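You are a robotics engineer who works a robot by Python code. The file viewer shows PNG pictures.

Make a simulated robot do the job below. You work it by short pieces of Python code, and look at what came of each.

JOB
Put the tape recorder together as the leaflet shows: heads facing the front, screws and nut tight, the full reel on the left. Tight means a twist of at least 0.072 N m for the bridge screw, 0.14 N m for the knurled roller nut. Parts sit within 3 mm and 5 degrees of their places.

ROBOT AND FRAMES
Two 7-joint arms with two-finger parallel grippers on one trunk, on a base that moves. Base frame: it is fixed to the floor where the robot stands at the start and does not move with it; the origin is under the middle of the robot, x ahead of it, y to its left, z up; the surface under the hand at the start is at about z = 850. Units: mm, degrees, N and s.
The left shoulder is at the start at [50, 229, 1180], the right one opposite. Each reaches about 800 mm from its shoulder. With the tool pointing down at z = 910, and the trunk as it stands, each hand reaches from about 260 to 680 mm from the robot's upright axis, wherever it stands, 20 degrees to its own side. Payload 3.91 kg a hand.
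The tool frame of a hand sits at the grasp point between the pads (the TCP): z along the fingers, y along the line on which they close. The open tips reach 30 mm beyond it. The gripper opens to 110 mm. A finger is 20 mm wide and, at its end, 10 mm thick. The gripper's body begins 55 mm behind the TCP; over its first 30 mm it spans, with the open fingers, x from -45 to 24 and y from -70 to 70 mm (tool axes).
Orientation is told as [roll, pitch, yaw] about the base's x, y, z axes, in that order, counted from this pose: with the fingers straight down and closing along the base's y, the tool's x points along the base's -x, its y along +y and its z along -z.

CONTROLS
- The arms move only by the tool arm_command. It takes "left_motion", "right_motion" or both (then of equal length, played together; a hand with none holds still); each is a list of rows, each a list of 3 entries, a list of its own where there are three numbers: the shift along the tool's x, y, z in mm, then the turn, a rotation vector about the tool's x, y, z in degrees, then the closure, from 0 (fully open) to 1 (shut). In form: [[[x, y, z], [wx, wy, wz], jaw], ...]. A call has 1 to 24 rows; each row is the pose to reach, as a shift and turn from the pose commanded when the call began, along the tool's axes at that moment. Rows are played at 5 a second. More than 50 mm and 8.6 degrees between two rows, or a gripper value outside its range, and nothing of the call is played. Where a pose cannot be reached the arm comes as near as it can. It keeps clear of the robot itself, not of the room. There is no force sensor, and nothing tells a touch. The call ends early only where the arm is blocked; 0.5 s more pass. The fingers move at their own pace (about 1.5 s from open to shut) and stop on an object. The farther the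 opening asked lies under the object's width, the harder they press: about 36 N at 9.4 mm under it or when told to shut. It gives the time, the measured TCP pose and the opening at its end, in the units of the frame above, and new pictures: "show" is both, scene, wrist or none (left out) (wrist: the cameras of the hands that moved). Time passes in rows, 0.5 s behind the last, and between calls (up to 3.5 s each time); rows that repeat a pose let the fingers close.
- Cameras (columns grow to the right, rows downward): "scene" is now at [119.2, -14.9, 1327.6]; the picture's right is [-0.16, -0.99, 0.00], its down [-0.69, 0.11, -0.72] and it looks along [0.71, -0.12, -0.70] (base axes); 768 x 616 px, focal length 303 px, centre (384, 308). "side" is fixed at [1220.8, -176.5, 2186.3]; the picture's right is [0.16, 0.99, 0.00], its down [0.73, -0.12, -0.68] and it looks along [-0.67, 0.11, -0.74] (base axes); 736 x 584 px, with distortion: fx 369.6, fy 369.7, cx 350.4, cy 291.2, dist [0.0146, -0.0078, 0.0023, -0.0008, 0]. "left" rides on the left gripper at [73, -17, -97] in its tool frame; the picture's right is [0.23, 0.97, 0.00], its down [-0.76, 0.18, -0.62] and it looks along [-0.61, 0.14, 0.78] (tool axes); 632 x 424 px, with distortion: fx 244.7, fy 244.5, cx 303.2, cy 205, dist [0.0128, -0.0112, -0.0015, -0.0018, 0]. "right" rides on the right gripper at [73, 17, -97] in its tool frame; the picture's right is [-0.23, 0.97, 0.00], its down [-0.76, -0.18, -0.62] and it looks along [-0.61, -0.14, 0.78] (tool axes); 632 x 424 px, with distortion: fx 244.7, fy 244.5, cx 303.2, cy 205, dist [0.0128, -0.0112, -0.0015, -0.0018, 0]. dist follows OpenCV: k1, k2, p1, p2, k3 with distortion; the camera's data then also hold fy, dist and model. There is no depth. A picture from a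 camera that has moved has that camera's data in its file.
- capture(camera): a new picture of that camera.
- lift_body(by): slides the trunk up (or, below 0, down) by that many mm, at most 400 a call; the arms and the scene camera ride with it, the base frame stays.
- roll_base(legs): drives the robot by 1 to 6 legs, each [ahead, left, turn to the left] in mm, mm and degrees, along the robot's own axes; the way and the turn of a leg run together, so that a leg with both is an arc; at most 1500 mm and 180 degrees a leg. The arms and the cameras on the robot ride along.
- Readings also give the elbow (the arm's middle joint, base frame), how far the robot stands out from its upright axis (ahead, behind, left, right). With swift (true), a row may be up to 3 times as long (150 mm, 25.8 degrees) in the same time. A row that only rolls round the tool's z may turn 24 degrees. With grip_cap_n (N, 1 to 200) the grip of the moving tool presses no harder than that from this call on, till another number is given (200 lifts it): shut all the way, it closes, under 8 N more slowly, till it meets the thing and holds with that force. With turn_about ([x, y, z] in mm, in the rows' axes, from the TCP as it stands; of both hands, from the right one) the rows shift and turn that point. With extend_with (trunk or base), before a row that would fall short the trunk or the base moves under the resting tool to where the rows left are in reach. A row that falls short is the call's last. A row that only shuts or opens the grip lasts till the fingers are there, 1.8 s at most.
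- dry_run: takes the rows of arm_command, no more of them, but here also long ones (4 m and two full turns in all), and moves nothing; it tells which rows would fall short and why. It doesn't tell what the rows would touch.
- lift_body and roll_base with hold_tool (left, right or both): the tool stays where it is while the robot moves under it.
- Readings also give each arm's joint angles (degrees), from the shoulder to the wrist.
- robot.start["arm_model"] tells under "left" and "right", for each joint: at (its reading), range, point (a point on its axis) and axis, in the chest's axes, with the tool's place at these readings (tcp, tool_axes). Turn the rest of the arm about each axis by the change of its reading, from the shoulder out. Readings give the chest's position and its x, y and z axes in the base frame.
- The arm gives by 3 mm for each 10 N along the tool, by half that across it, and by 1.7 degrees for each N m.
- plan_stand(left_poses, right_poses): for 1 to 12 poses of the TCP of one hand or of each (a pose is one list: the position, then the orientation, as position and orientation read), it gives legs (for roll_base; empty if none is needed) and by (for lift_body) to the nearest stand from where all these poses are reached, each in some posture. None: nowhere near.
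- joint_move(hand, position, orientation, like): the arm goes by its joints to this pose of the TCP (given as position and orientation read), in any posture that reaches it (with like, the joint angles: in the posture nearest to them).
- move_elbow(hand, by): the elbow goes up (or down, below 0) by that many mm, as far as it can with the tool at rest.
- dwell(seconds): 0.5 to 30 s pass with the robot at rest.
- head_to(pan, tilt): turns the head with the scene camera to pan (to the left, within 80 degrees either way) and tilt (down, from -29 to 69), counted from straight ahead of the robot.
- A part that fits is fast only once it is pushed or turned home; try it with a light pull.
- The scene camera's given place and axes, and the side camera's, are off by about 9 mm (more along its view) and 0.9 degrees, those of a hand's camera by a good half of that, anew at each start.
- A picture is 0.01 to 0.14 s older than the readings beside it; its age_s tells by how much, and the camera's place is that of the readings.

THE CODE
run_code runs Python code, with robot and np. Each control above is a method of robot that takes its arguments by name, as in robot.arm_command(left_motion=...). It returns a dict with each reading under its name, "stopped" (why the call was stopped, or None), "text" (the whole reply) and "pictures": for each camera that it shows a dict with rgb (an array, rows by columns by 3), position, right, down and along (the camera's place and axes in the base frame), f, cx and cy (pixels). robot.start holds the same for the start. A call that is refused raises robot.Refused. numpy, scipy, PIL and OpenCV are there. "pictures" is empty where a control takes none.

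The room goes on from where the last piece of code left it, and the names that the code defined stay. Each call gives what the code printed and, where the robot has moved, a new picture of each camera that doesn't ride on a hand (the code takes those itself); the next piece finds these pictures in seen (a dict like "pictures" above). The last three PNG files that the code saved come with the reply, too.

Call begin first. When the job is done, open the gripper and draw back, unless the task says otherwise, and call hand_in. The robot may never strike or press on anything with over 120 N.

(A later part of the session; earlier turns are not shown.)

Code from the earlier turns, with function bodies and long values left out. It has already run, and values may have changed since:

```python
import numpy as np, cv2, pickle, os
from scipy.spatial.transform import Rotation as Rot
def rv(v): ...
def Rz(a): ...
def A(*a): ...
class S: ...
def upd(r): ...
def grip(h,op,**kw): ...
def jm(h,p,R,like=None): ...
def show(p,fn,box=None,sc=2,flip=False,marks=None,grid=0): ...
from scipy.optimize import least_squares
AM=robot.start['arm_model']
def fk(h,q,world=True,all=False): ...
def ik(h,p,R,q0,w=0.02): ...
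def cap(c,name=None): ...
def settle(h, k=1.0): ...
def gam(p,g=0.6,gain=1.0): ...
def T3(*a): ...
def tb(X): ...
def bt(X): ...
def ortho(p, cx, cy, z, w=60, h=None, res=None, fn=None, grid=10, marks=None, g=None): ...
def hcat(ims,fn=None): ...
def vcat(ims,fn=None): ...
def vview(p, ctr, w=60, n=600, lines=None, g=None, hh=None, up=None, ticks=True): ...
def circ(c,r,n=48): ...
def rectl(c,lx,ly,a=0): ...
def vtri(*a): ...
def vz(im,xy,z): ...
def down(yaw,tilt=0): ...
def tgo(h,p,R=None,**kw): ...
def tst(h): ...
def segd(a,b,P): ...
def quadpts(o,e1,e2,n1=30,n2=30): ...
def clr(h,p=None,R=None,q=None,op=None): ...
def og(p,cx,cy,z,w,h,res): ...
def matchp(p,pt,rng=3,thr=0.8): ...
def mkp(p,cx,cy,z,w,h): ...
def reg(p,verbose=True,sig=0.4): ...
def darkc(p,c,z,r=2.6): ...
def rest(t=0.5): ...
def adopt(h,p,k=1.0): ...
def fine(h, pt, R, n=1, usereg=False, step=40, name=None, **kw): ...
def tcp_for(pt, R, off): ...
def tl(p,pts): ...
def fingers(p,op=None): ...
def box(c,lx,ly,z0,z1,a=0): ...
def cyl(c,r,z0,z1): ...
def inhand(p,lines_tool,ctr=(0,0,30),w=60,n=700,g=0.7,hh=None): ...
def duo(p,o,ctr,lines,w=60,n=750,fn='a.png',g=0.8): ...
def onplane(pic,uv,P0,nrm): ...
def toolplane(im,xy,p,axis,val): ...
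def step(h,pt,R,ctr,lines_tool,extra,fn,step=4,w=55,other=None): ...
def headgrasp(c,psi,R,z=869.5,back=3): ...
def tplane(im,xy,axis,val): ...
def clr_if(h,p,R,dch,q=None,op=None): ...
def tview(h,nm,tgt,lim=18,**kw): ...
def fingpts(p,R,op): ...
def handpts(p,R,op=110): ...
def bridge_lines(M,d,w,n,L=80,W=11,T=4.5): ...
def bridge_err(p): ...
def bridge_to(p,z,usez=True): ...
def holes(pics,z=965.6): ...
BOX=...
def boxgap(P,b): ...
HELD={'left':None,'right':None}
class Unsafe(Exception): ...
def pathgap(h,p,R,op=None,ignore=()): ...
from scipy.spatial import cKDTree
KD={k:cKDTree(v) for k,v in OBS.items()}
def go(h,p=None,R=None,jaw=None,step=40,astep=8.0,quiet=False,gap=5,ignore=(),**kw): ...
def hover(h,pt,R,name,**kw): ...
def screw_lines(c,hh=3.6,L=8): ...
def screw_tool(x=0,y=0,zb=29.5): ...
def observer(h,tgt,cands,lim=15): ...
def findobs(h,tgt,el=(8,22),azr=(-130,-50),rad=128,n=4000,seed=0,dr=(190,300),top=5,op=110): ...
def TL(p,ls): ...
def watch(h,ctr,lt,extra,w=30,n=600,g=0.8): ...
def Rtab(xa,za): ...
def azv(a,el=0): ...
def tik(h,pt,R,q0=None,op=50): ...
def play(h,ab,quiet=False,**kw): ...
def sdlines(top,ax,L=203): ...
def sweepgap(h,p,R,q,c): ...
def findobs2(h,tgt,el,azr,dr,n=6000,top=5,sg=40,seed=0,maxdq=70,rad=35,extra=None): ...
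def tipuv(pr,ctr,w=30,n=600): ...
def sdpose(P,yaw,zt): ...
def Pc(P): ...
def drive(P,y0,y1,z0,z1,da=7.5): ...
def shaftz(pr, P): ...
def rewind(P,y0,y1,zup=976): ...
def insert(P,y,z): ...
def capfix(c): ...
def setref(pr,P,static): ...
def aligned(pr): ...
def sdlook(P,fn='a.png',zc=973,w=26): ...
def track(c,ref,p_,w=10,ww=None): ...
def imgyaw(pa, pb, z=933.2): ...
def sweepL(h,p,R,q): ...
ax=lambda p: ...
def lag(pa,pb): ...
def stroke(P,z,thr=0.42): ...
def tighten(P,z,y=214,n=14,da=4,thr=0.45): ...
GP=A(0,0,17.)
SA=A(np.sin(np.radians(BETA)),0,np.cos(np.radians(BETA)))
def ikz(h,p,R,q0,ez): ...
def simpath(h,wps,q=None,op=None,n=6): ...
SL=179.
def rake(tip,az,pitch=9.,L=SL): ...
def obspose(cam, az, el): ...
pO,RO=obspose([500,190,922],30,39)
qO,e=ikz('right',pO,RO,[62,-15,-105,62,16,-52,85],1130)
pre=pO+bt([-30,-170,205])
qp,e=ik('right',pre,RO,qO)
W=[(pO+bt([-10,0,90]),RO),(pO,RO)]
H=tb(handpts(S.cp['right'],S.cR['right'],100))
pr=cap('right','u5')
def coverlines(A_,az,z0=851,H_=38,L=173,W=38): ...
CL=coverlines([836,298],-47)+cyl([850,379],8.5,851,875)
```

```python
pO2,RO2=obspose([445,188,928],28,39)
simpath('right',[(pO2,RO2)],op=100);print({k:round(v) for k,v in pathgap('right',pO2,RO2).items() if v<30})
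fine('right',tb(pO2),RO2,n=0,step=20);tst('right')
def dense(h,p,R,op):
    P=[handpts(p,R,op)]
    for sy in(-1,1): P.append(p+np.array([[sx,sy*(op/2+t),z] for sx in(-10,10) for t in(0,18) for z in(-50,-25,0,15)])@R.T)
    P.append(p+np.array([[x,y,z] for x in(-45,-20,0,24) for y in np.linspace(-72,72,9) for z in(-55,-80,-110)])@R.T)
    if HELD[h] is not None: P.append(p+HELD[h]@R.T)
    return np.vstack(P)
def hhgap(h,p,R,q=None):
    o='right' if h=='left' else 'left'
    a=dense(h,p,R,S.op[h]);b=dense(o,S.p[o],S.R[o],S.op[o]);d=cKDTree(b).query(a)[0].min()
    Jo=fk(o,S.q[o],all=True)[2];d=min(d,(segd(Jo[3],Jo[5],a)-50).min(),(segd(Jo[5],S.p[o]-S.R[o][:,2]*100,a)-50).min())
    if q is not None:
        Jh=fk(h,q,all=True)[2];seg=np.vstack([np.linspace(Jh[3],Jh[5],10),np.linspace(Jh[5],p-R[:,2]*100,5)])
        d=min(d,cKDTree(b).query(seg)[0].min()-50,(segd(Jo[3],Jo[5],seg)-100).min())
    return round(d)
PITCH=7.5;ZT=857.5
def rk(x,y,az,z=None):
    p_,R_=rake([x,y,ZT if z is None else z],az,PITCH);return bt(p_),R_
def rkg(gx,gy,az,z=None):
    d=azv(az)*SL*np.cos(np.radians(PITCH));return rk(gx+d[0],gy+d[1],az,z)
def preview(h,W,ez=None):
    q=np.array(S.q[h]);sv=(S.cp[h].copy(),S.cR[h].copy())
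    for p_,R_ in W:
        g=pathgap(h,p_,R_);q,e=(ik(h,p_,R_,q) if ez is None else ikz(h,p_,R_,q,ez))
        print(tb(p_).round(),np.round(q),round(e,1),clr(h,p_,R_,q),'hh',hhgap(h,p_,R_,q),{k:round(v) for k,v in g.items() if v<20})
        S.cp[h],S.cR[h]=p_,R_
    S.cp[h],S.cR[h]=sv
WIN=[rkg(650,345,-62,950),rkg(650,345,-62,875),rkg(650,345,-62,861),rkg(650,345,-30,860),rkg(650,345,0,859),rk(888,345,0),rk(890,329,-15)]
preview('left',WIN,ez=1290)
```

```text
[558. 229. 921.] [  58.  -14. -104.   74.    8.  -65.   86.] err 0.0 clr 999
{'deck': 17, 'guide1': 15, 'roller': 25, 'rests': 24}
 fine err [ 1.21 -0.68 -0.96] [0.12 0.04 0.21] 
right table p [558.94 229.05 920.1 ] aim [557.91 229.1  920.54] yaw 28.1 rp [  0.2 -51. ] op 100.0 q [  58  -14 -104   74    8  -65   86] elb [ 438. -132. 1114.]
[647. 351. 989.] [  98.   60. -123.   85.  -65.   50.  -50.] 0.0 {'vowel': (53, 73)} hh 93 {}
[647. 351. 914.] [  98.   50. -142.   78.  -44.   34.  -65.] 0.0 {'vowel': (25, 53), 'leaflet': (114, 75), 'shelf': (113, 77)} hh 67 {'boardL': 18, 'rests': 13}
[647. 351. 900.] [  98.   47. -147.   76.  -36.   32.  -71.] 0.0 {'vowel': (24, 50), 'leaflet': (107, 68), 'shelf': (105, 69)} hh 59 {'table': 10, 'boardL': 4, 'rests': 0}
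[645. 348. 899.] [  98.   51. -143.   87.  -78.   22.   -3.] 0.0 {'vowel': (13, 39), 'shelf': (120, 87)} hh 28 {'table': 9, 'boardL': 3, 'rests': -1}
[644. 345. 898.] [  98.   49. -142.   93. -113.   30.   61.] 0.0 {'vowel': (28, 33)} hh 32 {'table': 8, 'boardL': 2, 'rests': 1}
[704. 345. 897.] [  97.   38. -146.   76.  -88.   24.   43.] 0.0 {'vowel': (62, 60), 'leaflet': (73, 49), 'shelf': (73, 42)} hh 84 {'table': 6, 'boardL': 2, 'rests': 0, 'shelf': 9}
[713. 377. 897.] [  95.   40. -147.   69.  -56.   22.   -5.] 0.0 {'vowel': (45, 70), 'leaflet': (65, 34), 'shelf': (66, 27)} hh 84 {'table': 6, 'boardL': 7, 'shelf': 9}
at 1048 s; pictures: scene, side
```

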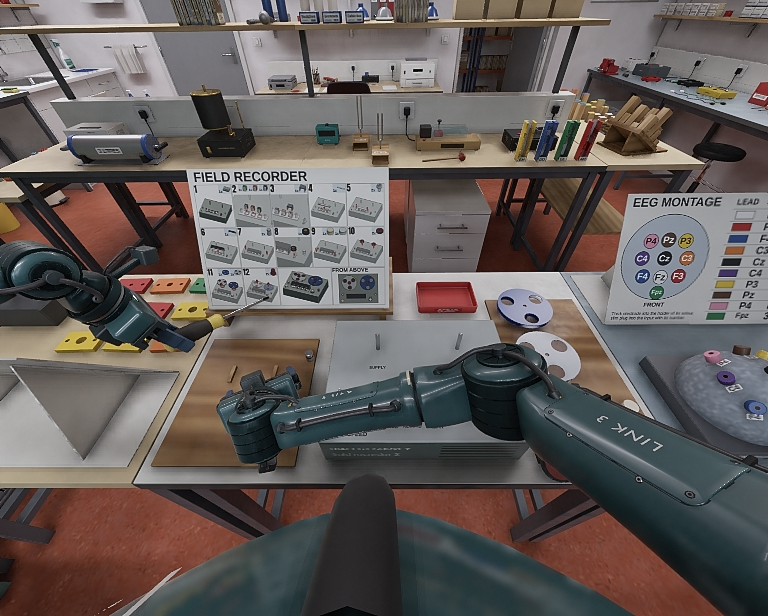

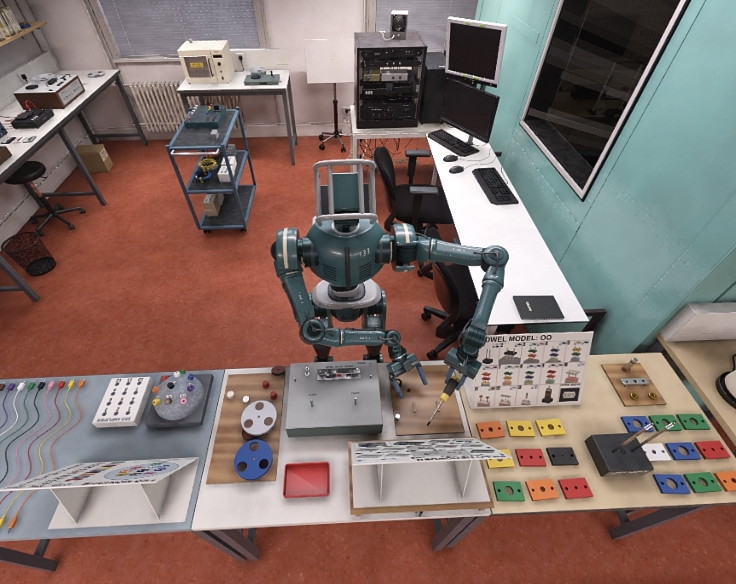

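```python
WIN=[rkg(648,300,-58,960),rkg(648,300,-58,900),rkg(648,300,-58,869),rkg(648,300,-30,869),rkg(648,300,0,869),rk(845,335,0,868),rk(868,345,0,864),rk(888,345,0,860),rk(890,330,-15,858.5)]
preview('left',WIN,ez=1290)
print();preview('left',WIN)
```

```text
[645. 305. 999.] [  98.   59. -119.   92.  -74.   49.  -34.] 0.0 {'vowel': (64, 116)} hh 68 {}
[645. 305. 939.] [  98.   52. -133.   87.  -65.   36.  -40.] 0.0 {'vowel': (41, 98), 'leaflet': (131, 84), 'shelf': (133, 82)} hh 52 {'shelf': 17}
[645. 305. 908.] [  98.   47. -141.   84.  -55.   29.  -47.] 0.0 {'vowel': (36, 89), 'leaflet': (115, 76), 'shelf': (114, 78)} hh 34 {'table': 18, 'boardL': 12, 'rests': 7, 'shelf': 19}
[643. 303. 908.] [  98.   49. -139.   92.  -93.   25.   15.] 0.0 {'vowel': (36, 67), 'shelf': (126, 87)} hh 19 {'table': 18, 'boardL': 12, 'rests': 8}
[642. 300. 908.] [  97.   46. -138.   97. -117.   35.   69.] 0.0 {'vowel': (54, 78)} hh 15 {'table': 18, 'boardL': 12, 'rests': 8}
[661. 335. 907.] [  98.   47. -140.   90. -108.   31.   57.] 0.0 {'vowel': (42, 47), 'leaflet': (115, 85), 'shelf': (114, 79)} hh 48 {'table': 17, 'boardL': 11, 'rests': 10, 'shelf': 19}
[684. 345. 903.] [  97.   43. -142.   83.  -99.   28.   50.] 0.0 {'vowel': (49, 48), 'leaflet': (93, 66), 'shelf': (93, 58)} hh 67 {'table': 13, 'boardL': 11, 'rests': 10, 'shelf': 7}
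[704. 345. 899.] [  97.   38. -145.   77.  -88.   25.   43.] 0.0 {'vowel': (62, 61), 'leaflet': (74, 48), 'shelf': (75, 41)} hh 85 {'table': 9, 'boardL': 8, 'rests': 15, 'shelf': 7}
[713. 378. 898.] [  96.   40. -147.   69.  -56.   23.   -5.] 0.0 {'vowel': (46, 70), 'leaflet': (65, 33), 'shelf': (67, 26)} hh 85 {'table': 8, 'boardL': 8, 'shelf': 7}

[645. 305. 999.] [  97.   59. -118.   92.  -74.   49.  -34.] 0.0 {'vowel': (63, 116)} hh 68 {}
[645. 305. 939.] [  89.   56. -119.   87.  -74.   42.  -37.] 0.0 {'vowel': (27, 98), 'leaflet': (131, 84), 'shelf': (133, 82)} hh 52 {'shelf': 17}
[645. 305. 908.] [  85.   54. -119.   84.  -74.   39.  -39.] 0.0 {'vowel': (11, 89), 'leaflet': (115, 76), 'shelf': (114, 78)} hh 34 {'table': 18, 'boardL': 12, 'rests': 7, 'shelf': 19}
[643. 303. 908.] [  85.   55. -119.   92. -100.   36.   12.] 0.0 {'vowel': (14, 67), 'shelf': (126, 87)} hh 19 {'table': 18, 'boardL': 12, 'rests': 8}
[642. 300. 908.] [  81.   54. -114.   97. -121.   47.   59.] 0.0 {'vowel': (25, 78)} hh 15 {'table': 18, 'boardL': 12, 'rests': 8}
[661. 335. 907.] [  82.   55. -114.   90. -115.   43.   50.] 0.0 {'vowel': (12, 47), 'leaflet': (115, 85), 'shelf': (114, 79)} hh 48 {'table': 17, 'boardL': 11, 'rests': 10, 'shelf': 19}
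[684. 345. 903.] [  81.   52. -113.   83. -110.   42.   43.] 0.0 {'vowel': (12, 48), 'leaflet': (93, 66), 'shelf': (93, 58)} hh 67 {'table': 13, 'boardL': 11, 'rests': 10, 'shelf': 7}
[704. 345. 899.] [  80.   48. -112.   77. -106.   41.   39.] 0.0 {'vowel': (16, 61), 'leaflet': (74, 48), 'shelf': (75, 41)} hh 85 {'table': 9, 'boardL': 8, 'rests': 15, 'shelf': 7}
[713. 378. 898.] [  76.   50. -106.   69.  -91.   40.    5.] 0.0 {'vowel': (-2, 70), 'leaflet': (65, 33), 'shelf': (67, 26)} hh 85 {'table': 8, 'boardL': 8, 'shelf': 7}
at 1048 s; pictures: none, as the robot has not moved
```

```python
import contextlib
@contextlib.contextmanager
def shifted(dx,dy,dth,dz=0):
    c0,a0=S.last['chest position'],S.last['chest axes'];B=A(139.5,-13.1,0)
    S.last['chest position']=list(B+Rz(dth)@(A(*c0)-B)+bt([dx,dy,dz]));S.last['chest axes']=(Rz(dth)@np.array(a0).T).T.tolist()
    try: yield
    finally: S.last['chest position'],S.last['chest axes']=c0,a0
def ikq3(h,p,R,q0,q3):
    rg=np.array(AM[h]['range']);q0=np.clip(np.array(q0,float),rg[:,0]+1,rg[:,1]-1)
    def f(q):
        pp,RR=fk(h,q);return np.r_[pp-p,5*Rot.from_matrix(RR.T@R).as_rotvec(degrees=True),0.2*(q[2]-q3),0.002*(q-q0)]
    s=least_squares(f,q0,bounds=(rg[:,0],rg[:,1]));return s.x,np.linalg.norm(s.fun[:6])
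print({k:v for k,v in S.last.items() if 'base' in k or 'stand' in k or 'out' in k})
for sh in((0,0,0),(0,-80,0),(40,-80,0),(0,-80,12),(40,-120,12),(-40,-40,0)):
    with shifted(*sh):
        o=[]
        for p_,R_ in(WIN[2],WIN[5],WIN[8],rk(800,240,-55)):
            for q3 in(-105,-125):
                q,e=ikq3('left',p_,R_,[80,50,-110,70,-90,40,0],q3);o.append((clr('left',p_,R_,q).get('vowel',(99,))[0],round(q[3]),round(e)))
        q,e=ik('right',pO2,RO2,S.q['right']);print(sh,o,'right',np.round(q),round(e,1))
print()
for ez in(1050,1100,1150):
    o=[]
    for p_,R_ in(WIN[2],WIN[5],WIN[8],rk(800,240,-55)):
        q,e=ikz('left',p_,R_,[40,20,-30,70,-130,70,0],ez);o.append((clr('left',p_,R_,q).get('vowel',(99,))[0],np.round(q),round(e),hhgap('left',p_,R_,q)))
    print(ez,o)
```

```text
{'stands out': [523.0, 295.0, 586.0, 295.0]}
(0, 0, 0) [(-3, 84, 0), (17, 84, 0), (5, 90, 0), (24, 90, 0), (-3, 69, 0), (19, 69, 0), (-6, 58, 0), (13, 58, 0)] right [  58.  -14. -104.   74.    8.  -65.   86.] 0.0
(0, -80, 0) [(22, 75, 0), (34, 75, 0), (33, 83, 0), (43, 83, 0), (22, 56, 0), (36, 56, 0), (13, 39, 0), (24, 39, 0)] right [ 46. -23. -90.  60.  -2. -59.  72.] 25.2
(40, -80, 0) [(17, 85, 0), (28, 85, 0), (27, 93, 0), (37, 93, 0), (14, 69, 0), (30, 69, 0), (5, 56, 0), (21, 56, 0)] right [ 40. -23. -90.  65.  -7. -65.  72.] 22.0
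(0, -80, 12) [(29, 61, 0), (40, 61, 0), (41, 70, 0), (51, 70, 0), (39, 34, 0), (47, 34, 0), (38, 8, 12), (38, 8, 12)] right [  58.  -17. -100.   63.    9.  -67.   89.] 0.0
(40, -120, 12) [(35, 67, 0), (45, 67, 0), (47, 76, 0), (56, 76, 0), (41, 45, 0), (50, 45, 0), (49, 8, 2), (49, 8, 2)] right [ 47. -23. -90.  58.  -3. -68.  81.] 11.3
(-40, -40, 0) [(16, 68, 0), (29, 68, 0), (27, 76, 0), (40, 76, 0), (17, 47, 0), (30, 47, 0), (11, 26, 0), (19, 26, 0)] right [  58.  -23. -102.   55.   12.  -55.   81.] 0.0

1050 [(21, array([  25.,   35.,  -17.,   84., -125.,   85.,  -47.]), 0, 34), (38, array([  23.,   36.,  -22.,   90., -145.,   79.,   17.]), 0, 48), (15, array([  31.,   27.,  -10.,   69., -145.,   78.,  -18.]), 0, 71), (11, array([  37.,   16.,   17.,   58., -157.,   93.,  -77.]), 0, 50)]
1100 [(-2, array([  33.,   47.,  -39.,   84., -111.,   73.,  -40.]), 0, 34), (14, array([  33.,   48.,  -42.,   90., -135.,   70.,   28.]), 0, 48), (-14, array([  39.,   42.,  -38.,   69., -125.,   66.,   -6.]), 0, 85), (-34, array([  40.,   40.,  -30.,   58., -114.,   76.,  -59.]), 0, 104)]
1150 [(-20, array([  47.,   54.,  -63.,   84., -100.,   61.,  -37.]), 0, 34), (-5, array([  47.,   54.,  -65.,   90., -127.,   61.,   37.]), 0, 48), (-32, array([  52.,   49.,  -65.,   69., -111.,   55.,    1.]), 0, 85), (-48, array([ 52.,  48., -61.,  58., -92.,  64., -56.]), 0, 104)]
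at 1048 s; pictures: none, as the robot has not moved
```

```python
ROLL=22.;PITCH=8.5
def rk(x,y,az,z=None,roll=None,pitch=None):
    p_,R_=rake([x,y,ZT if z is None else z],az,PITCH if pitch is None else pitch)
    R_=R_@rv(SA*(ROLL if roll is None else roll))
    return bt(tcp_for([x,y,ZT if z is None else z],R_,GP+SA*SL)),R_
def rkg(gx,gy,az,z=None,**kw):
    d=azv(az)*SL*np.cos(np.radians(PITCH));return rk(gx+d[0],gy+d[1],az,z,**kw)
for roll in(0,15,25,35):
    print('roll',roll)
    for p_,R_ in(rkg(648,300,-58,869,roll=roll),rkg(648,300,0,869,roll=roll),rk(888,345,0,860,roll=roll),rk(890,330,-15,858.5,roll=roll),rk(850,275,-38,roll=roll),rk(790,215,-55,roll=roll)):
        o=[]
        for q3 in(-105,-125):
            q,e=ikq3('left',p_,R_,[80,50,-110,70,-90,40,0],q3);o.append((clr('left',p_,R_,q).get('vowel',(99,))[0],round(e)))
        H=tb(dense('left',p_,R_,33))
        print('  ',tb(p_).round(),o,np.round(q),'hh',hhgap('left',p_,R_,q),'board',round(boxgap(H,BOX['boardL'])),'shelf',round(KD['shelf'].query(H)[0].min()),'leaf',round(KD['leaflet'].query(H)[0].min()))
```

```text
roll 0
   [645. 305. 911.] [(1, 0), (21, 0)] [  89.   52. -125.   84.  -71.   37.  -39.] hh 37 board 14 shelf 34 leaf 48
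   [642. 300. 911.] [(19, 0), (39, 0)] [  90.   51. -125.   97. -117.   43.   61.] hh 19 board 14 shelf 19 leaf 34
   [705. 345. 902.] [(11, 0), (36, 0)] [  88.   45. -125.   76.  -98.   37.   40.] hh 87 board 11 shelf 5 leaf 19
   [713. 377. 901.] [(0, 0), (23, 0)] [  86.   47. -125.   68.  -78.   34.    3.] hh 87 board 11 shelf 6 leaf 21
   [706. 388. 900.] [(-3, 0), (17, 0)] [  85.   47. -125.   62.  -57.   38.  -40.] hh 96 board 7 shelf 9 leaf 23
   [685. 365. 900.] [(-5, 0), (16, 0)] [  86.   48. -125.   66.  -54.   41.  -57.] hh 83 board 2 shelf 25 leaf 36
roll 15
   [642. 303. 911.] [(1, 0), (16, 0)] [  89.   56. -125.   95. -107.   31.  -13.] hh 19 board 12 shelf 34 leaf 48
   [642. 296. 911.] [(32, 0), (59, 0)] [  89.   44. -125.   97. -127.   57.   67.] hh 13 board 12 shelf 19 leaf 34
   [705. 341. 902.] [(24, 0), (53, 0)] [  87.   41. -125.   79. -116.   48.   51.] hh 72 board 7 shelf 3 leaf 17
   [712. 374. 900.] [(5, 0), (30, 0)] [  86.   46. -125.   76. -111.   39.   28.] hh 71 board 5 shelf 7 leaf 19
   [703. 385. 899.] [(-12, 0), (9, 0)] [  86.   51. -125.   75.  -95.   30.  -10.] hh 84 board 4 shelf 10 leaf 22
   [682. 363. 899.] [(-18, 0), (1, 0)] [  87.   53. -125.   79.  -86.   28.  -35.] hh 63 board 0 shelf 25 leaf 36
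roll 25
   [639. 302. 910.] [(7, 0), (16, 0)] [  87.   57. -125.  101. -135.   32.    7.] hh 6 board 11 shelf 34 leaf 48
   [642. 294. 910.] [(36, 0), (69, 0)] [  87.   40. -125.   97. -131.   67.   68.] hh 13 board 11 shelf 19 leaf 34
   [705. 339. 901.] [(31, 0), (63, 0)] [  86.   37. -125.   79. -124.   57.   55.] hh 59 board 3 shelf 2 leaf 16
   [711. 371. 900.] [(9, 0), (34, 0)] [  85.   44. -125.   79. -127.   45.   38.] hh 58 board 2 shelf 7 leaf 18
   [702. 383. 899.] [(-17, 0), (3, 0)] [  85.   51. -125.   81. -124.   31.   12.] hh 71 board 1 shelf 9 leaf 22
   [680. 361. 899.] [(-25, 0), (-10, 0)] [  85.   56. -125.   86. -118.   24.  -10.] hh 51 board 1 shelf 25 leaf 36
roll 35
   [637. 301. 909.] [(17, 0), (19, 0)] [  84.   57. -125.  105. -158.   36.   22.] hh 2 board 10 shelf 34 leaf 48
   [642. 291. 909.] [(33, 0), (73, 0)] [  85.   35. -125.   95. -134.   76.   68.] hh -2 board 10 shelf 19 leaf 34
   [705. 336. 900.] [(34, 0), (70, 0)] [  84.   33. -125.   77. -130.   65.   56.] hh 44 board 1 shelf 2 leaf 16
   [711. 369. 898.] [(12, 0), (38, 0)] [  83.   41. -125.   80. -138.   53.   45.] hh 44 board -1 shelf 6 leaf 17
   [700. 381. 897.] [(-15, 0), (-1, 0)] [  83.   51. -125.   86. -147.   36.   28.] hh 55 board -2 shelf 10 leaf 22
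   [678. 360. 897.] [(-19, 0), (-14, 0)] [  83.   57. -125.   91. -150.   26.   15.] hh 34 board -2 shelf 27 leaf 36
at 1048 s; pictures: none, as the robot has not moved
```

```python
ROLL=0.;PITCH=7.5
TEST=[rkg(648,300,-58,869),rkg(648,300,0,869),rk(888,345,0,860),rk(880,290,-12),rk(840,235,-35),rk(770,160,-55),rk(868,386,6)]
for sh in((0,0,0),(-20,-60,10),(0,-60,10),(0,-80,12),(10,-100,12)):
    with shifted(*sh):
        print(sh)
        for q3 in(-105,-125):
            o=[]
            for p_,R_ in TEST:
                q,e=ikq3('left',p_,R_,[80,50,-110,70,-90,40,0],q3);o.append((clr('left',p_,R_,q).get('vowel',(99,))[0],round(q[3]),round(e)))
            print('   ',q3,o)
        q,e=ik('right',pO2,RO2,S.q['right']);print('    right',np.round(q),round(e,1))
```

```text
(0, 0, 0)
    -105 [(-3, 84, 0), (18, 97, 0), (8, 77, 0), (7, 77, 0), (-5, 74, 0), (-4, 78, 0), (-4, 81, 0)]
    -125 [(17, 84, 0), (36, 97, 0), (32, 77, 0), (31, 77, 0), (17, 74, 0), (18, 78, 0), (17, 81, 0)]
    right [  58.  -14. -104.   74.    8.  -65.   86.] 0.0
(-20, -60, 10)
    -105 [(26, 59, 0), (54, 78, 0), (48, 49, 0), (48, 50, 0), (30, 44, 0), (31, 50, 0), (31, 55, 0)]
    -125 [(37, 59, 0), (65, 78, 0), (59, 49, 0), (59, 50, 0), (40, 44, 0), (42, 50, 0), (42, 55, 0)]
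    right [  59.  -15. -100.   64.   10.  -64.   87.] 0.0
(0, -60, 10)
    -105 [(19, 66, 0), (48, 83, 0), (38, 58, 0), (38, 59, 0), (21, 53, 0), (23, 58, 0), (23, 62, 0)]
    -125 [(33, 66, 0), (60, 83, 0), (53, 58, 0), (52, 59, 0), (34, 53, 0), (36, 58, 0), (36, 62, 0)]
    right [  58.  -15. -101.   67.    9.  -67.   89.] 0.0
(0, -80, 12)
    -105 [(29, 61, 0), (58, 80, 0), (51, 52, 0), (51, 53, 0), (34, 45, 0), (35, 52, 0), (35, 56, 0)]
    -125 [(40, 61, 0), (68, 80, 0), (63, 52, 0), (62, 53, 0), (44, 45, 0), (45, 52, 0), (45, 56, 0)]
    right [  58.  -17. -100.   63.    9.  -67.   89.] 0.0
(10, -100, 12)
    -105 [(35, 61, 0), (63, 80, 0), (56, 52, 0), (56, 53, 0), (40, 46, 0), (40, 52, 0), (40, 57, 0)]
    -125 [(45, 61, 0), (72, 80, 0), (67, 52, 0), (67, 53, 0), (49, 46, 0), (50, 52, 0), (50, 57, 0)]
    right [  57.  -22. -101.   57.    9.  -66.   88.] 0.0
at 1048 s; pictures: none, as the robot has not moved
```

```python
go('right',S.cp['right']+A(0,0,50),quiet=True,step=25)
rest();b4={h:(S.p[h].copy(),S.R[h].copy()) for h in('left','right')};pb4=cap('left','b4L');prb4=cap('right','b4R')
r=upd(robot.roll_base(legs=[[0,0,12],[-17.7,-78,0]],hold_tool='both'));print(r['text'])
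for h in('left','right'): tst(h);print(S.p[h]-b4[h][0])
print(clr('left'))
```

```text
clock: 1053.5
left_position: [641.5, 289.4, 1020.3]
left_orientation: [-0.1, 19.9, 133.0]
left_opening: 32.8
left_joint angles: [96.0, 56.2, -114.5, 80.9, -71.5, 54.3, -35.0]
left_elbow: [317.8, 401.1, 1293.2]
right_position: [580.5, 158.6, 970.5]
right_orientation: [0.1, -50.9, 21.0]
right_opening: 100.0
right_joint angles: [61.6, -15.5, -96.5, 69.5, 12.4, -71.7, 85.2]
right_elbow: [449.3, -189.0, 1139.7]
trunk travel left (down, up): [-502.0, 1.0]
robot x, y, heading: [128.0, -94.6, 5.3]
stands out: [604.0, 295.0, 543.0, 295.0]
chest position: [129.0, -93.7, 1282.7]
chest axes: [[0.9955, 0.0947, -0.0002], [-0.0947, 0.9955, -0.0002], [0.0002, 0.0002, 1.0]]
head pan, tilt: [0.0, 45.0]
left table p [ 600.49  367.   1020.3 ] aim [ 600.  365. 1020.] yaw 140.2 rp [-0.1 19.9] op 32.8 q [  96   56 -114   81  -72   54  -35] elb [ 265.  438. 1293.]
[-0.6  1.8 -0.9]
right table p [556.25 229.62 970.5 ] aim [557.91 229.1  970.54] yaw 28.2 rp [  0.1 -50.9] op 100.0 q [ 62 -16 -96  70  12 -72  85] elb [ 469. -132. 1140.]
[-0.7  1.7 -1.7]
{'vowel': (57, 58)}
at 1054 s; pictures: scene, side
```

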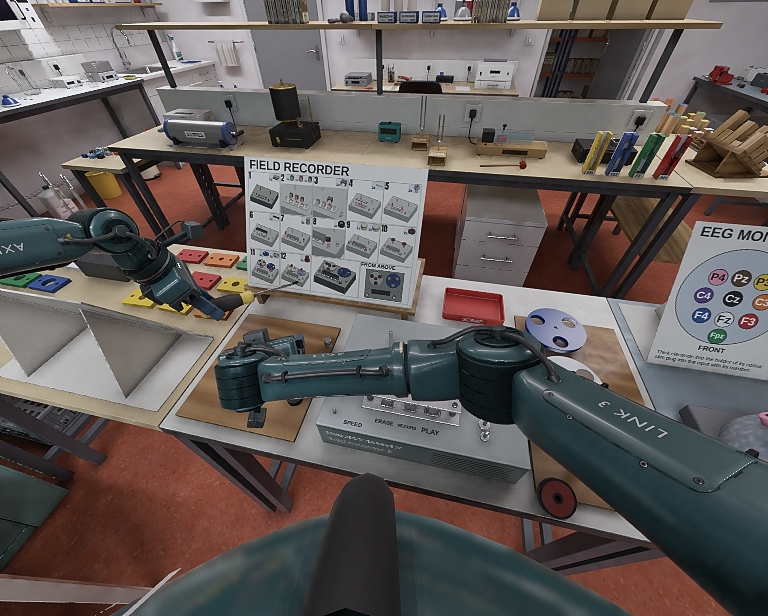

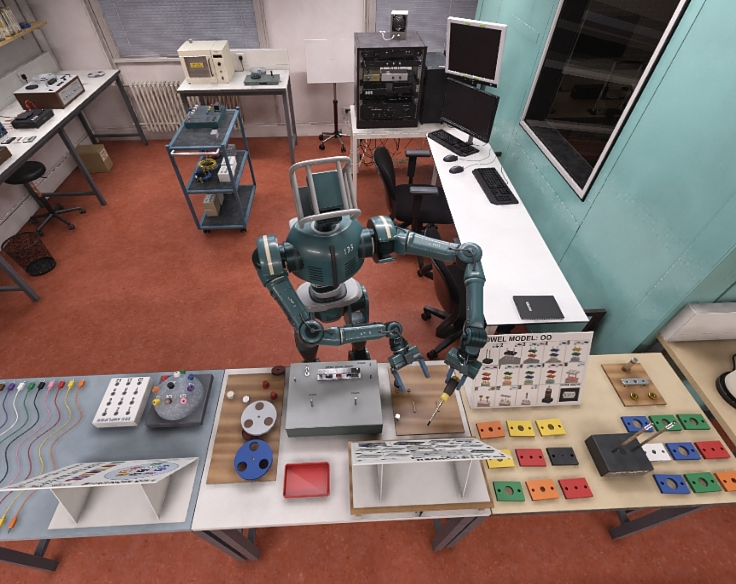

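```python
rest();settle('left');settle('right')
pa=cap('right');pla=cap('left')
hcat([ortho(p_,660,170,880.5,w=50,h=50,res=0.125,marks=[[664.5,168.5,8.5]]) for p_ in(prb4,pa)]+[ortho(p_,635,335,864,w=60,h=60,res=0.15) for p_ in(pb4,pla)],'a.png')
pr=fine('right',tb(pO2),RO2,n=1,step=20,name='u6');tst('right')
vview(pr,[850,290,870],w=260,hh=90,n=1400,g=0.5,lines=CL).save('b.png')
```

```text
fine err [2.35 0.72 0.64] [0.05 0.09 0.28] 
 fine err [ 0.13 -0.51  0.16] [ 0.04  0.12 -0.23] 
right table p [557.09 227.71 920.9 ] aim [557.91 229.1  920.54] yaw 27.7 rp [  0.1 -50.9] op 100.0 q [ 56 -17 -99  62   8 -66  88] elb [ 449. -130. 1120.]
at 1057 s; pictures: scene, side, a.png, b.png
```

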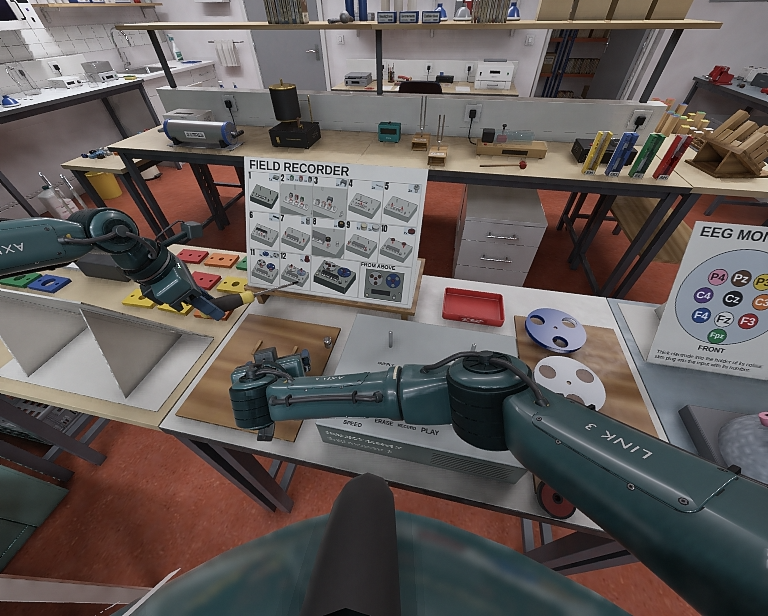

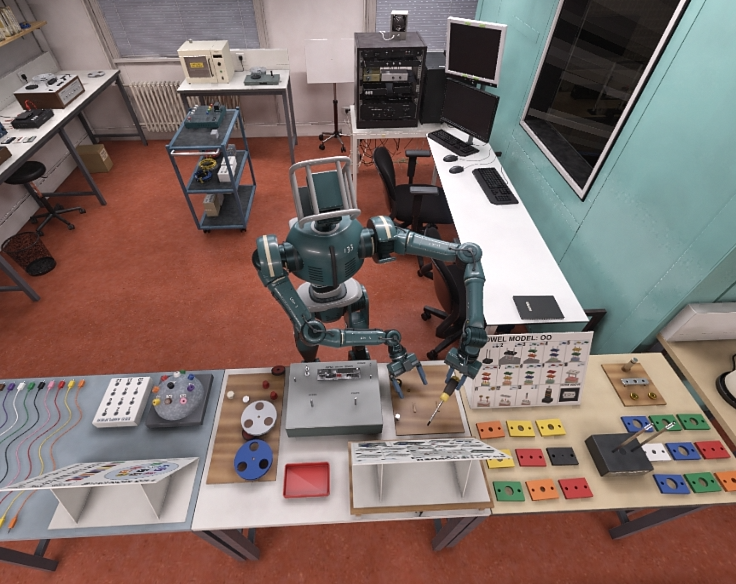

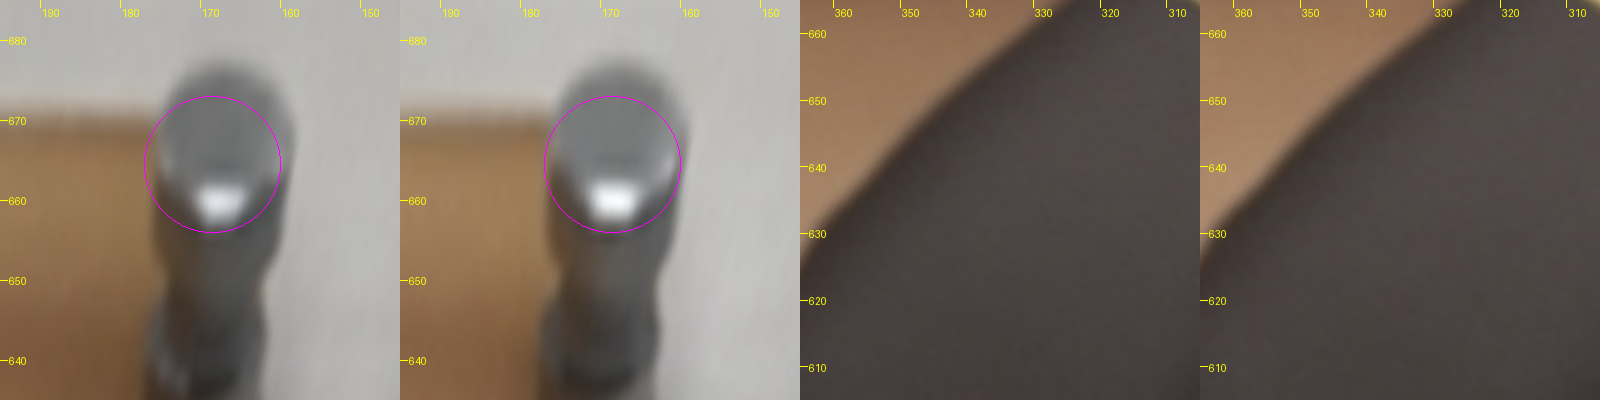

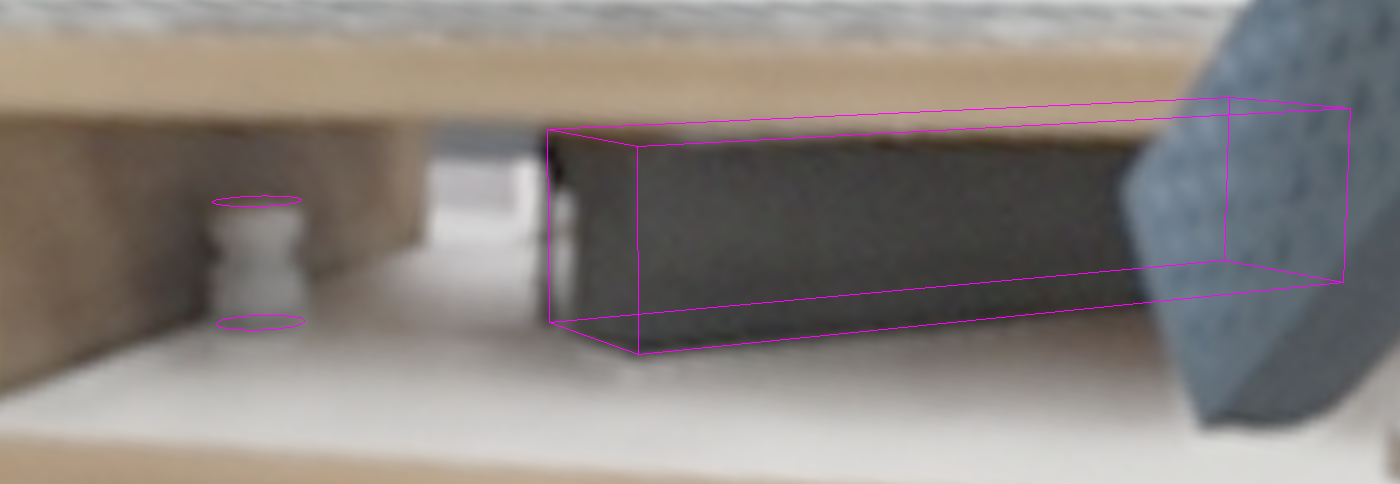

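```python
def lgo(p,R,step=15,gap=3,minc=26,minhh=12,seg=60,h='left',**kw):
    p0,Ra=S.cp[h].copy(),S.cR[h].copy();w=Rot.from_matrix(Ra.T@R).as_rotvec(degrees=True)
    n=max(1,int(np.ceil(max(np.linalg.norm(p-p0)/seg,np.linalg.norm(w)/30))))
    for i in range(1,n+1):
        pi,Ri=p0+(p-p0)*i/n,Ra@rv(w*i/n)
        for t in range(3):
            q,e=ik(h,pi,Ri,S.q[h]);c=clr(h,pi,Ri,q).get('vowel',(99,99))
            if c[0]>=minc or S.q[h][2]<-140: break
            upd(robot.move_elbow(hand=h,by=25));print('elbow up',np.round(S.q[h]))
        hh=hhgap(h,pi,Ri,q)
        if e>1 or c[0]<15 or hh<minhh: raise Unsafe(f'{tb(pi)} e {e:.1f} clr {c} hh {hh}')
        go(h,pi,Ri,step=step,astep=5,gap=gap,quiet=True,**kw)
def rlook(extra=(),ctr=(850,290,868),w=280,fn='a.png',hh=90,g=0.5):
    rest();pl=cap('left');pr=cap('right');t=tl(pl,GP+SA*SL)
    print('tip',t,'aim',tb(S.cp['left']+S.cR['left']@(GP+SA*SL)),'op',S.op['left'],clr('left'),np.round(S.q['left']))
    im=vview(pr,ctr,w=w,hh=hh,n=1400,g=g,lines=[(tl(pl,[GP+SA*77,GP+SA*SL]),(0,255,0))]+list(extra))
    if fn: im.save(fn)
    return im,pl,pr
lgo(*rkg(648,300,-58,960),step=25)
lgo(*rkg(648,300,-58,900),step=15)
im,pl,pr=rlook(ctr=(730,190,890),w=200,hh=110,g=0.8)
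show(pl,'b.png',sc=1.5)
```

```text
tip [741.14 148.6  900.35] aim [742.04 149.5  900.  ] op 32.8 {'vowel': (40, 98), 'leaflet': (130, 84), 'shelf': (133, 81)} [  81.   41. -108.   63.  -65.   53.  -58.]
at 1061 s; pictures: scene, side, a.png, b.png
```

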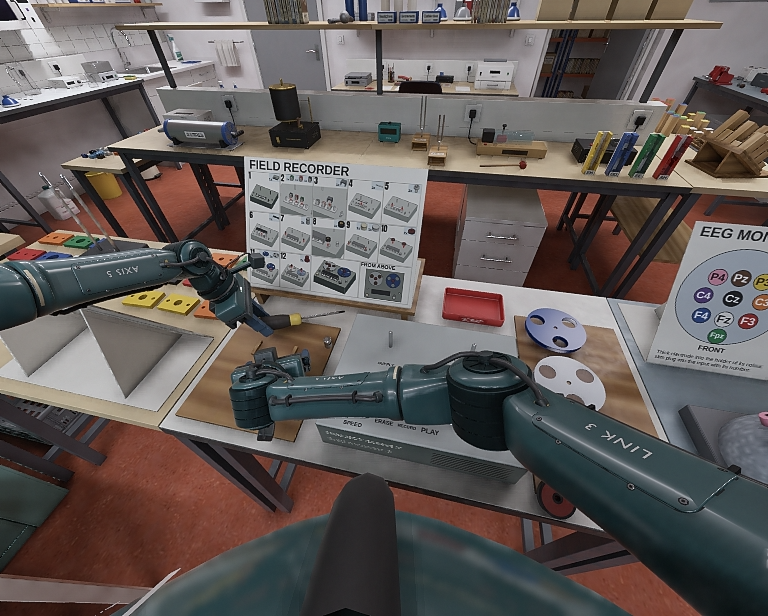

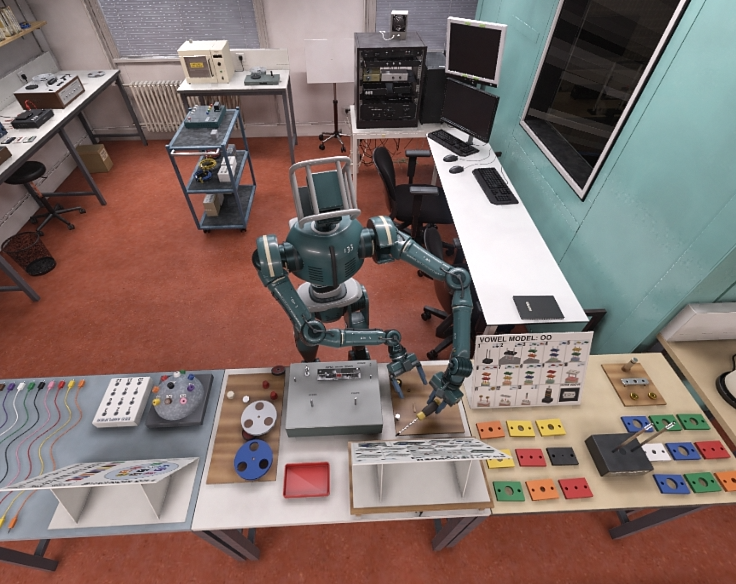

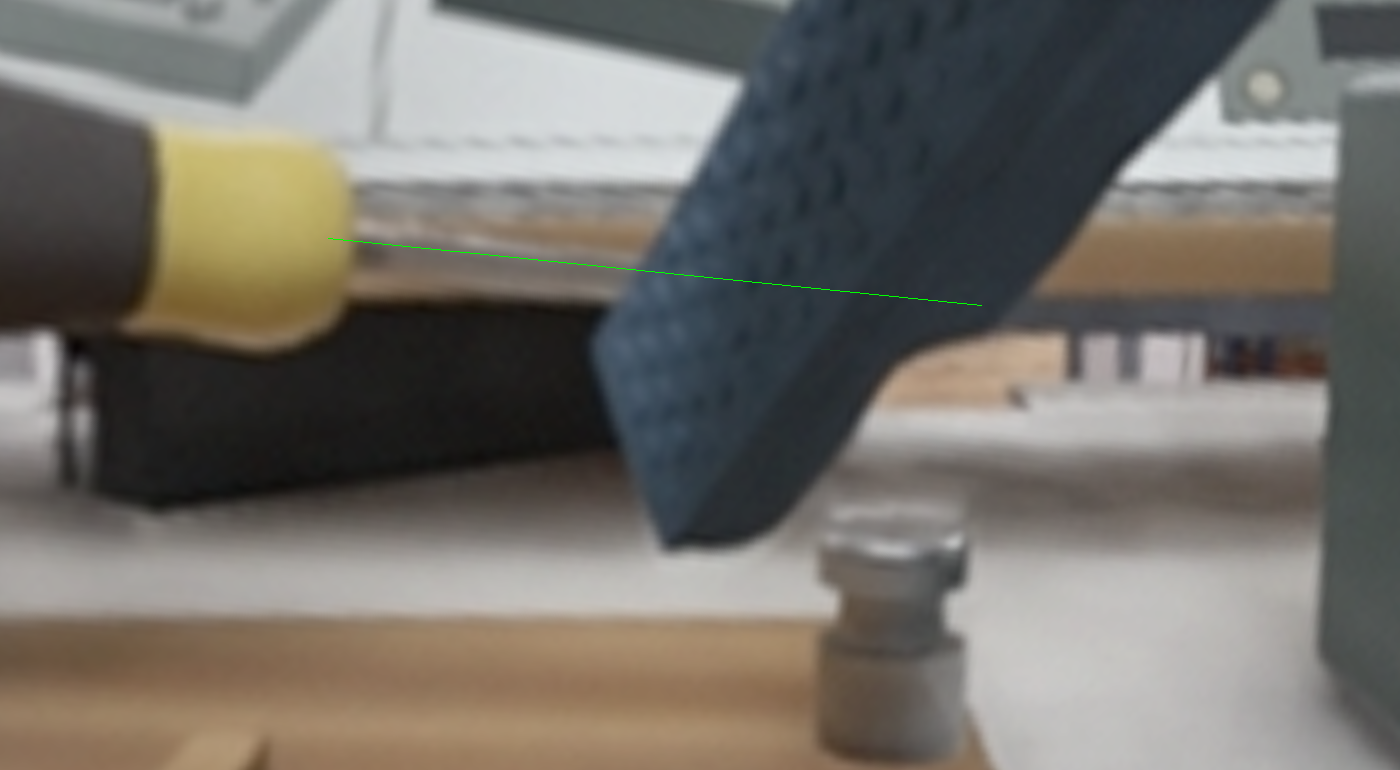

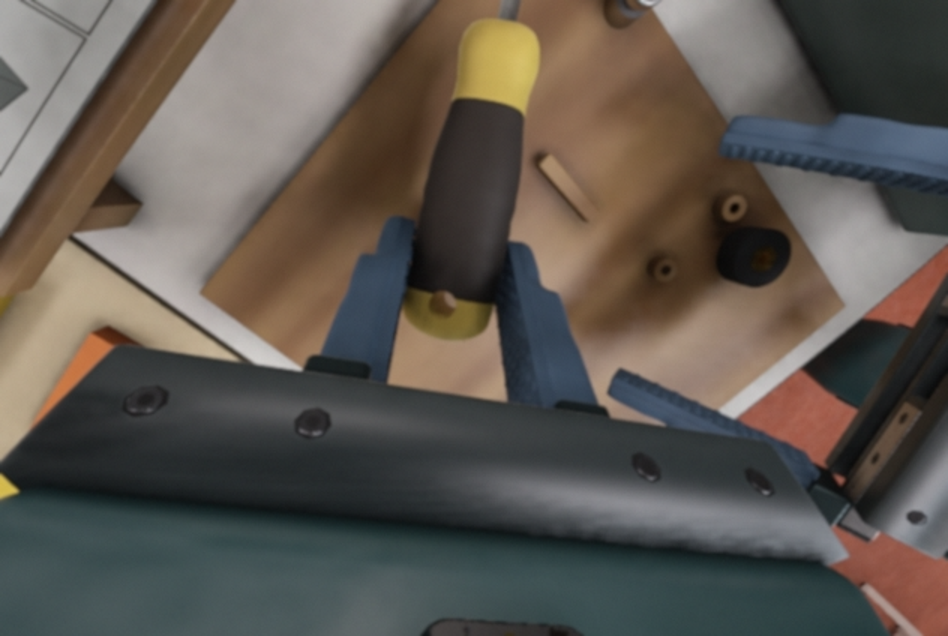

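```python
lgo(*rkg(648,305,-58,869),step=10)
lgo(*rkg(648,310,-25,869),step=10)
im1,pl,pr=rlook(fn=None)
lgo(*rkg(648,314,2,869),step=10)
im2,pl,pr=rlook(fn=None)
vcat([im1,im2],'a.png')
```

```text
tip [808.29 232.58 867.85] aim [808.84 235.   869.  ] op 32.8 {'vowel': (43, 58), 'shelf': (127, 89)} [  84.   41. -120.   71.  -77.   35.  -12.]
tip [825.13 318.66 868.91] aim [825.36 320.19 869.  ] op 32.8 {'vowel': (62, 67)} [  86.   40. -123.   77. -100.   36.   36.]
at 1067 s; pictures: scene, side, a.png
```

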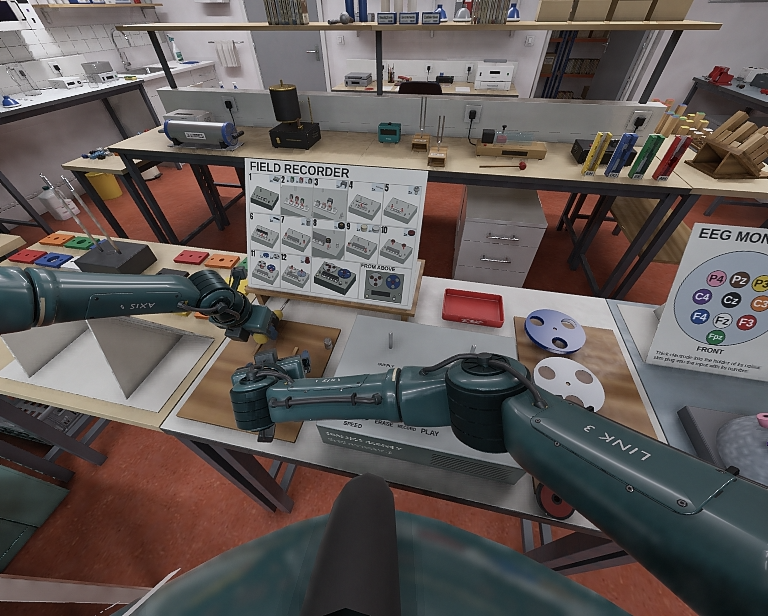

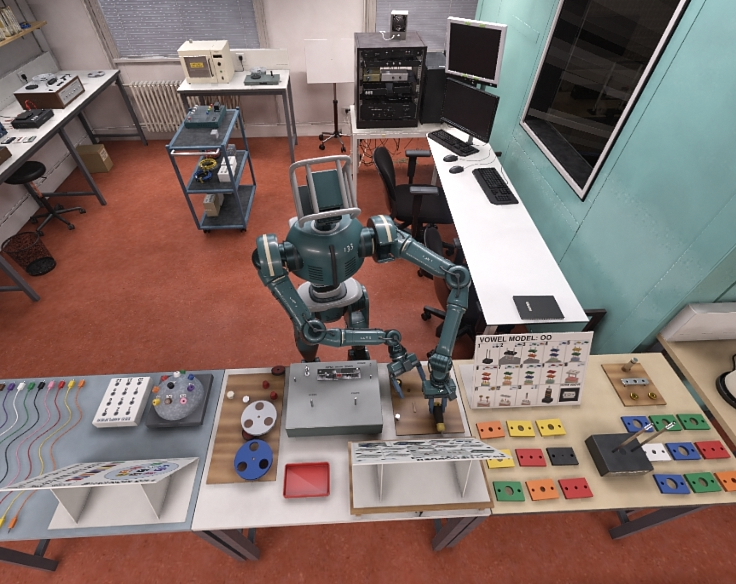

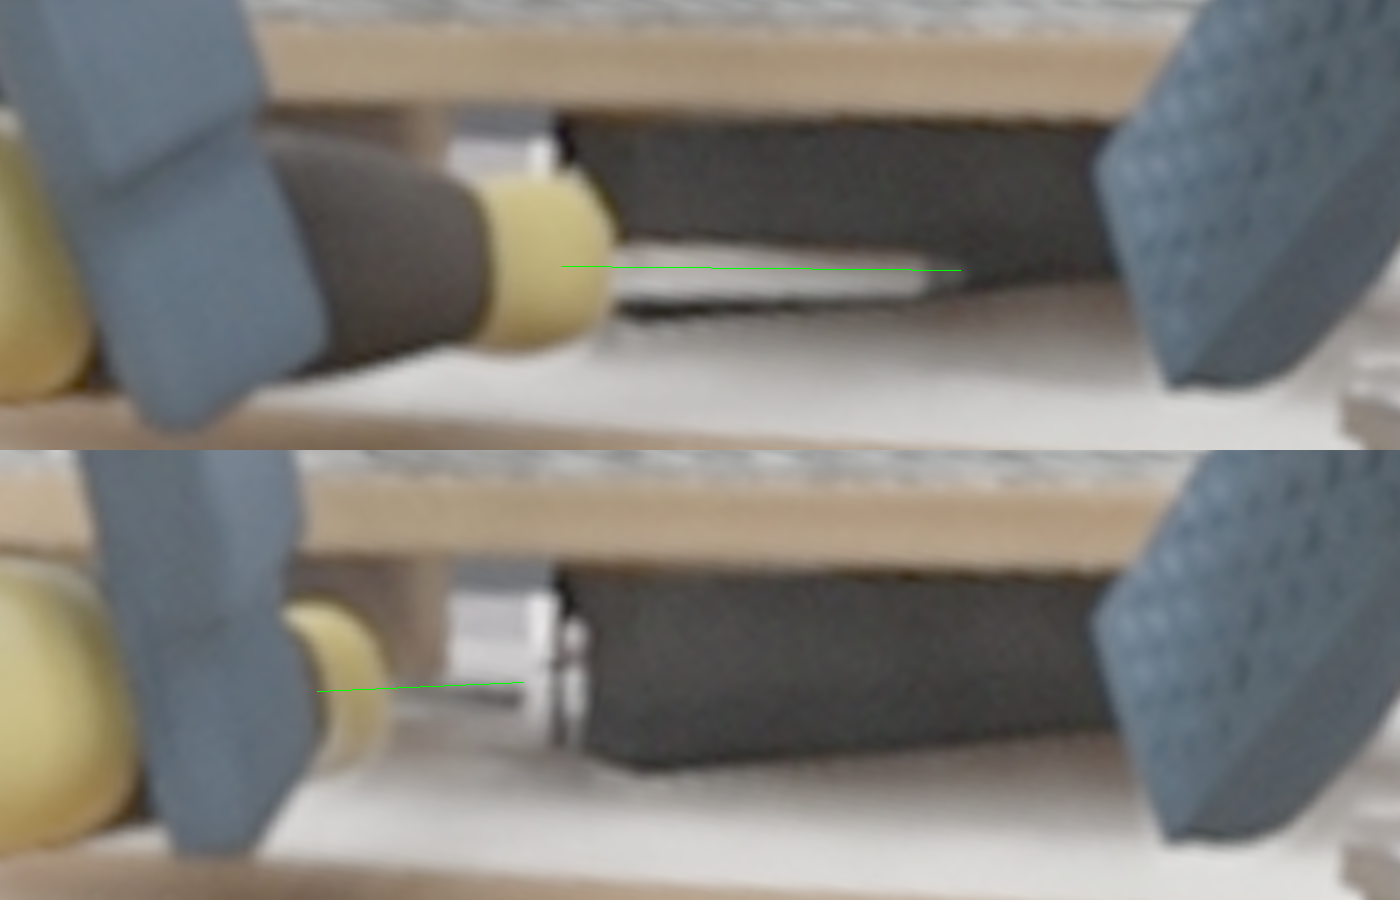

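```python
ZT=860.
lgo(*rk(845,340,0,868),step=8)
lgo(*rk(868,345,0,864),step=8)
lgo(*rk(890,345,0,861),step=8)
im1,pl,pr=rlook(fn=None)
lgo(*rk(890,330,-10),step=6)
im2,pl,pr=rlook(fn=None)
vcat([im1,im2],'a.png');show(pl,'b.png',sc=1.5)
```

```text
tip [890.28 345.76 861.41] aim [890. 345. 861.] op 32.8 {'vowel': (59, 62), 'leaflet': (73, 46), 'shelf': (74, 38)} [  78.   30. -113.   48.  -82.   40.    7.]
tip [889.81 330.88 859.7 ] aim [890. 330. 860.] op 32.8 {'vowel': (47, 66), 'leaflet': (69, 40), 'shelf': (70, 33)} [  74.   29. -106.   41.  -75.   43.  -15.]
at 1073 s; pictures: scene, side, a.png, b.png
```

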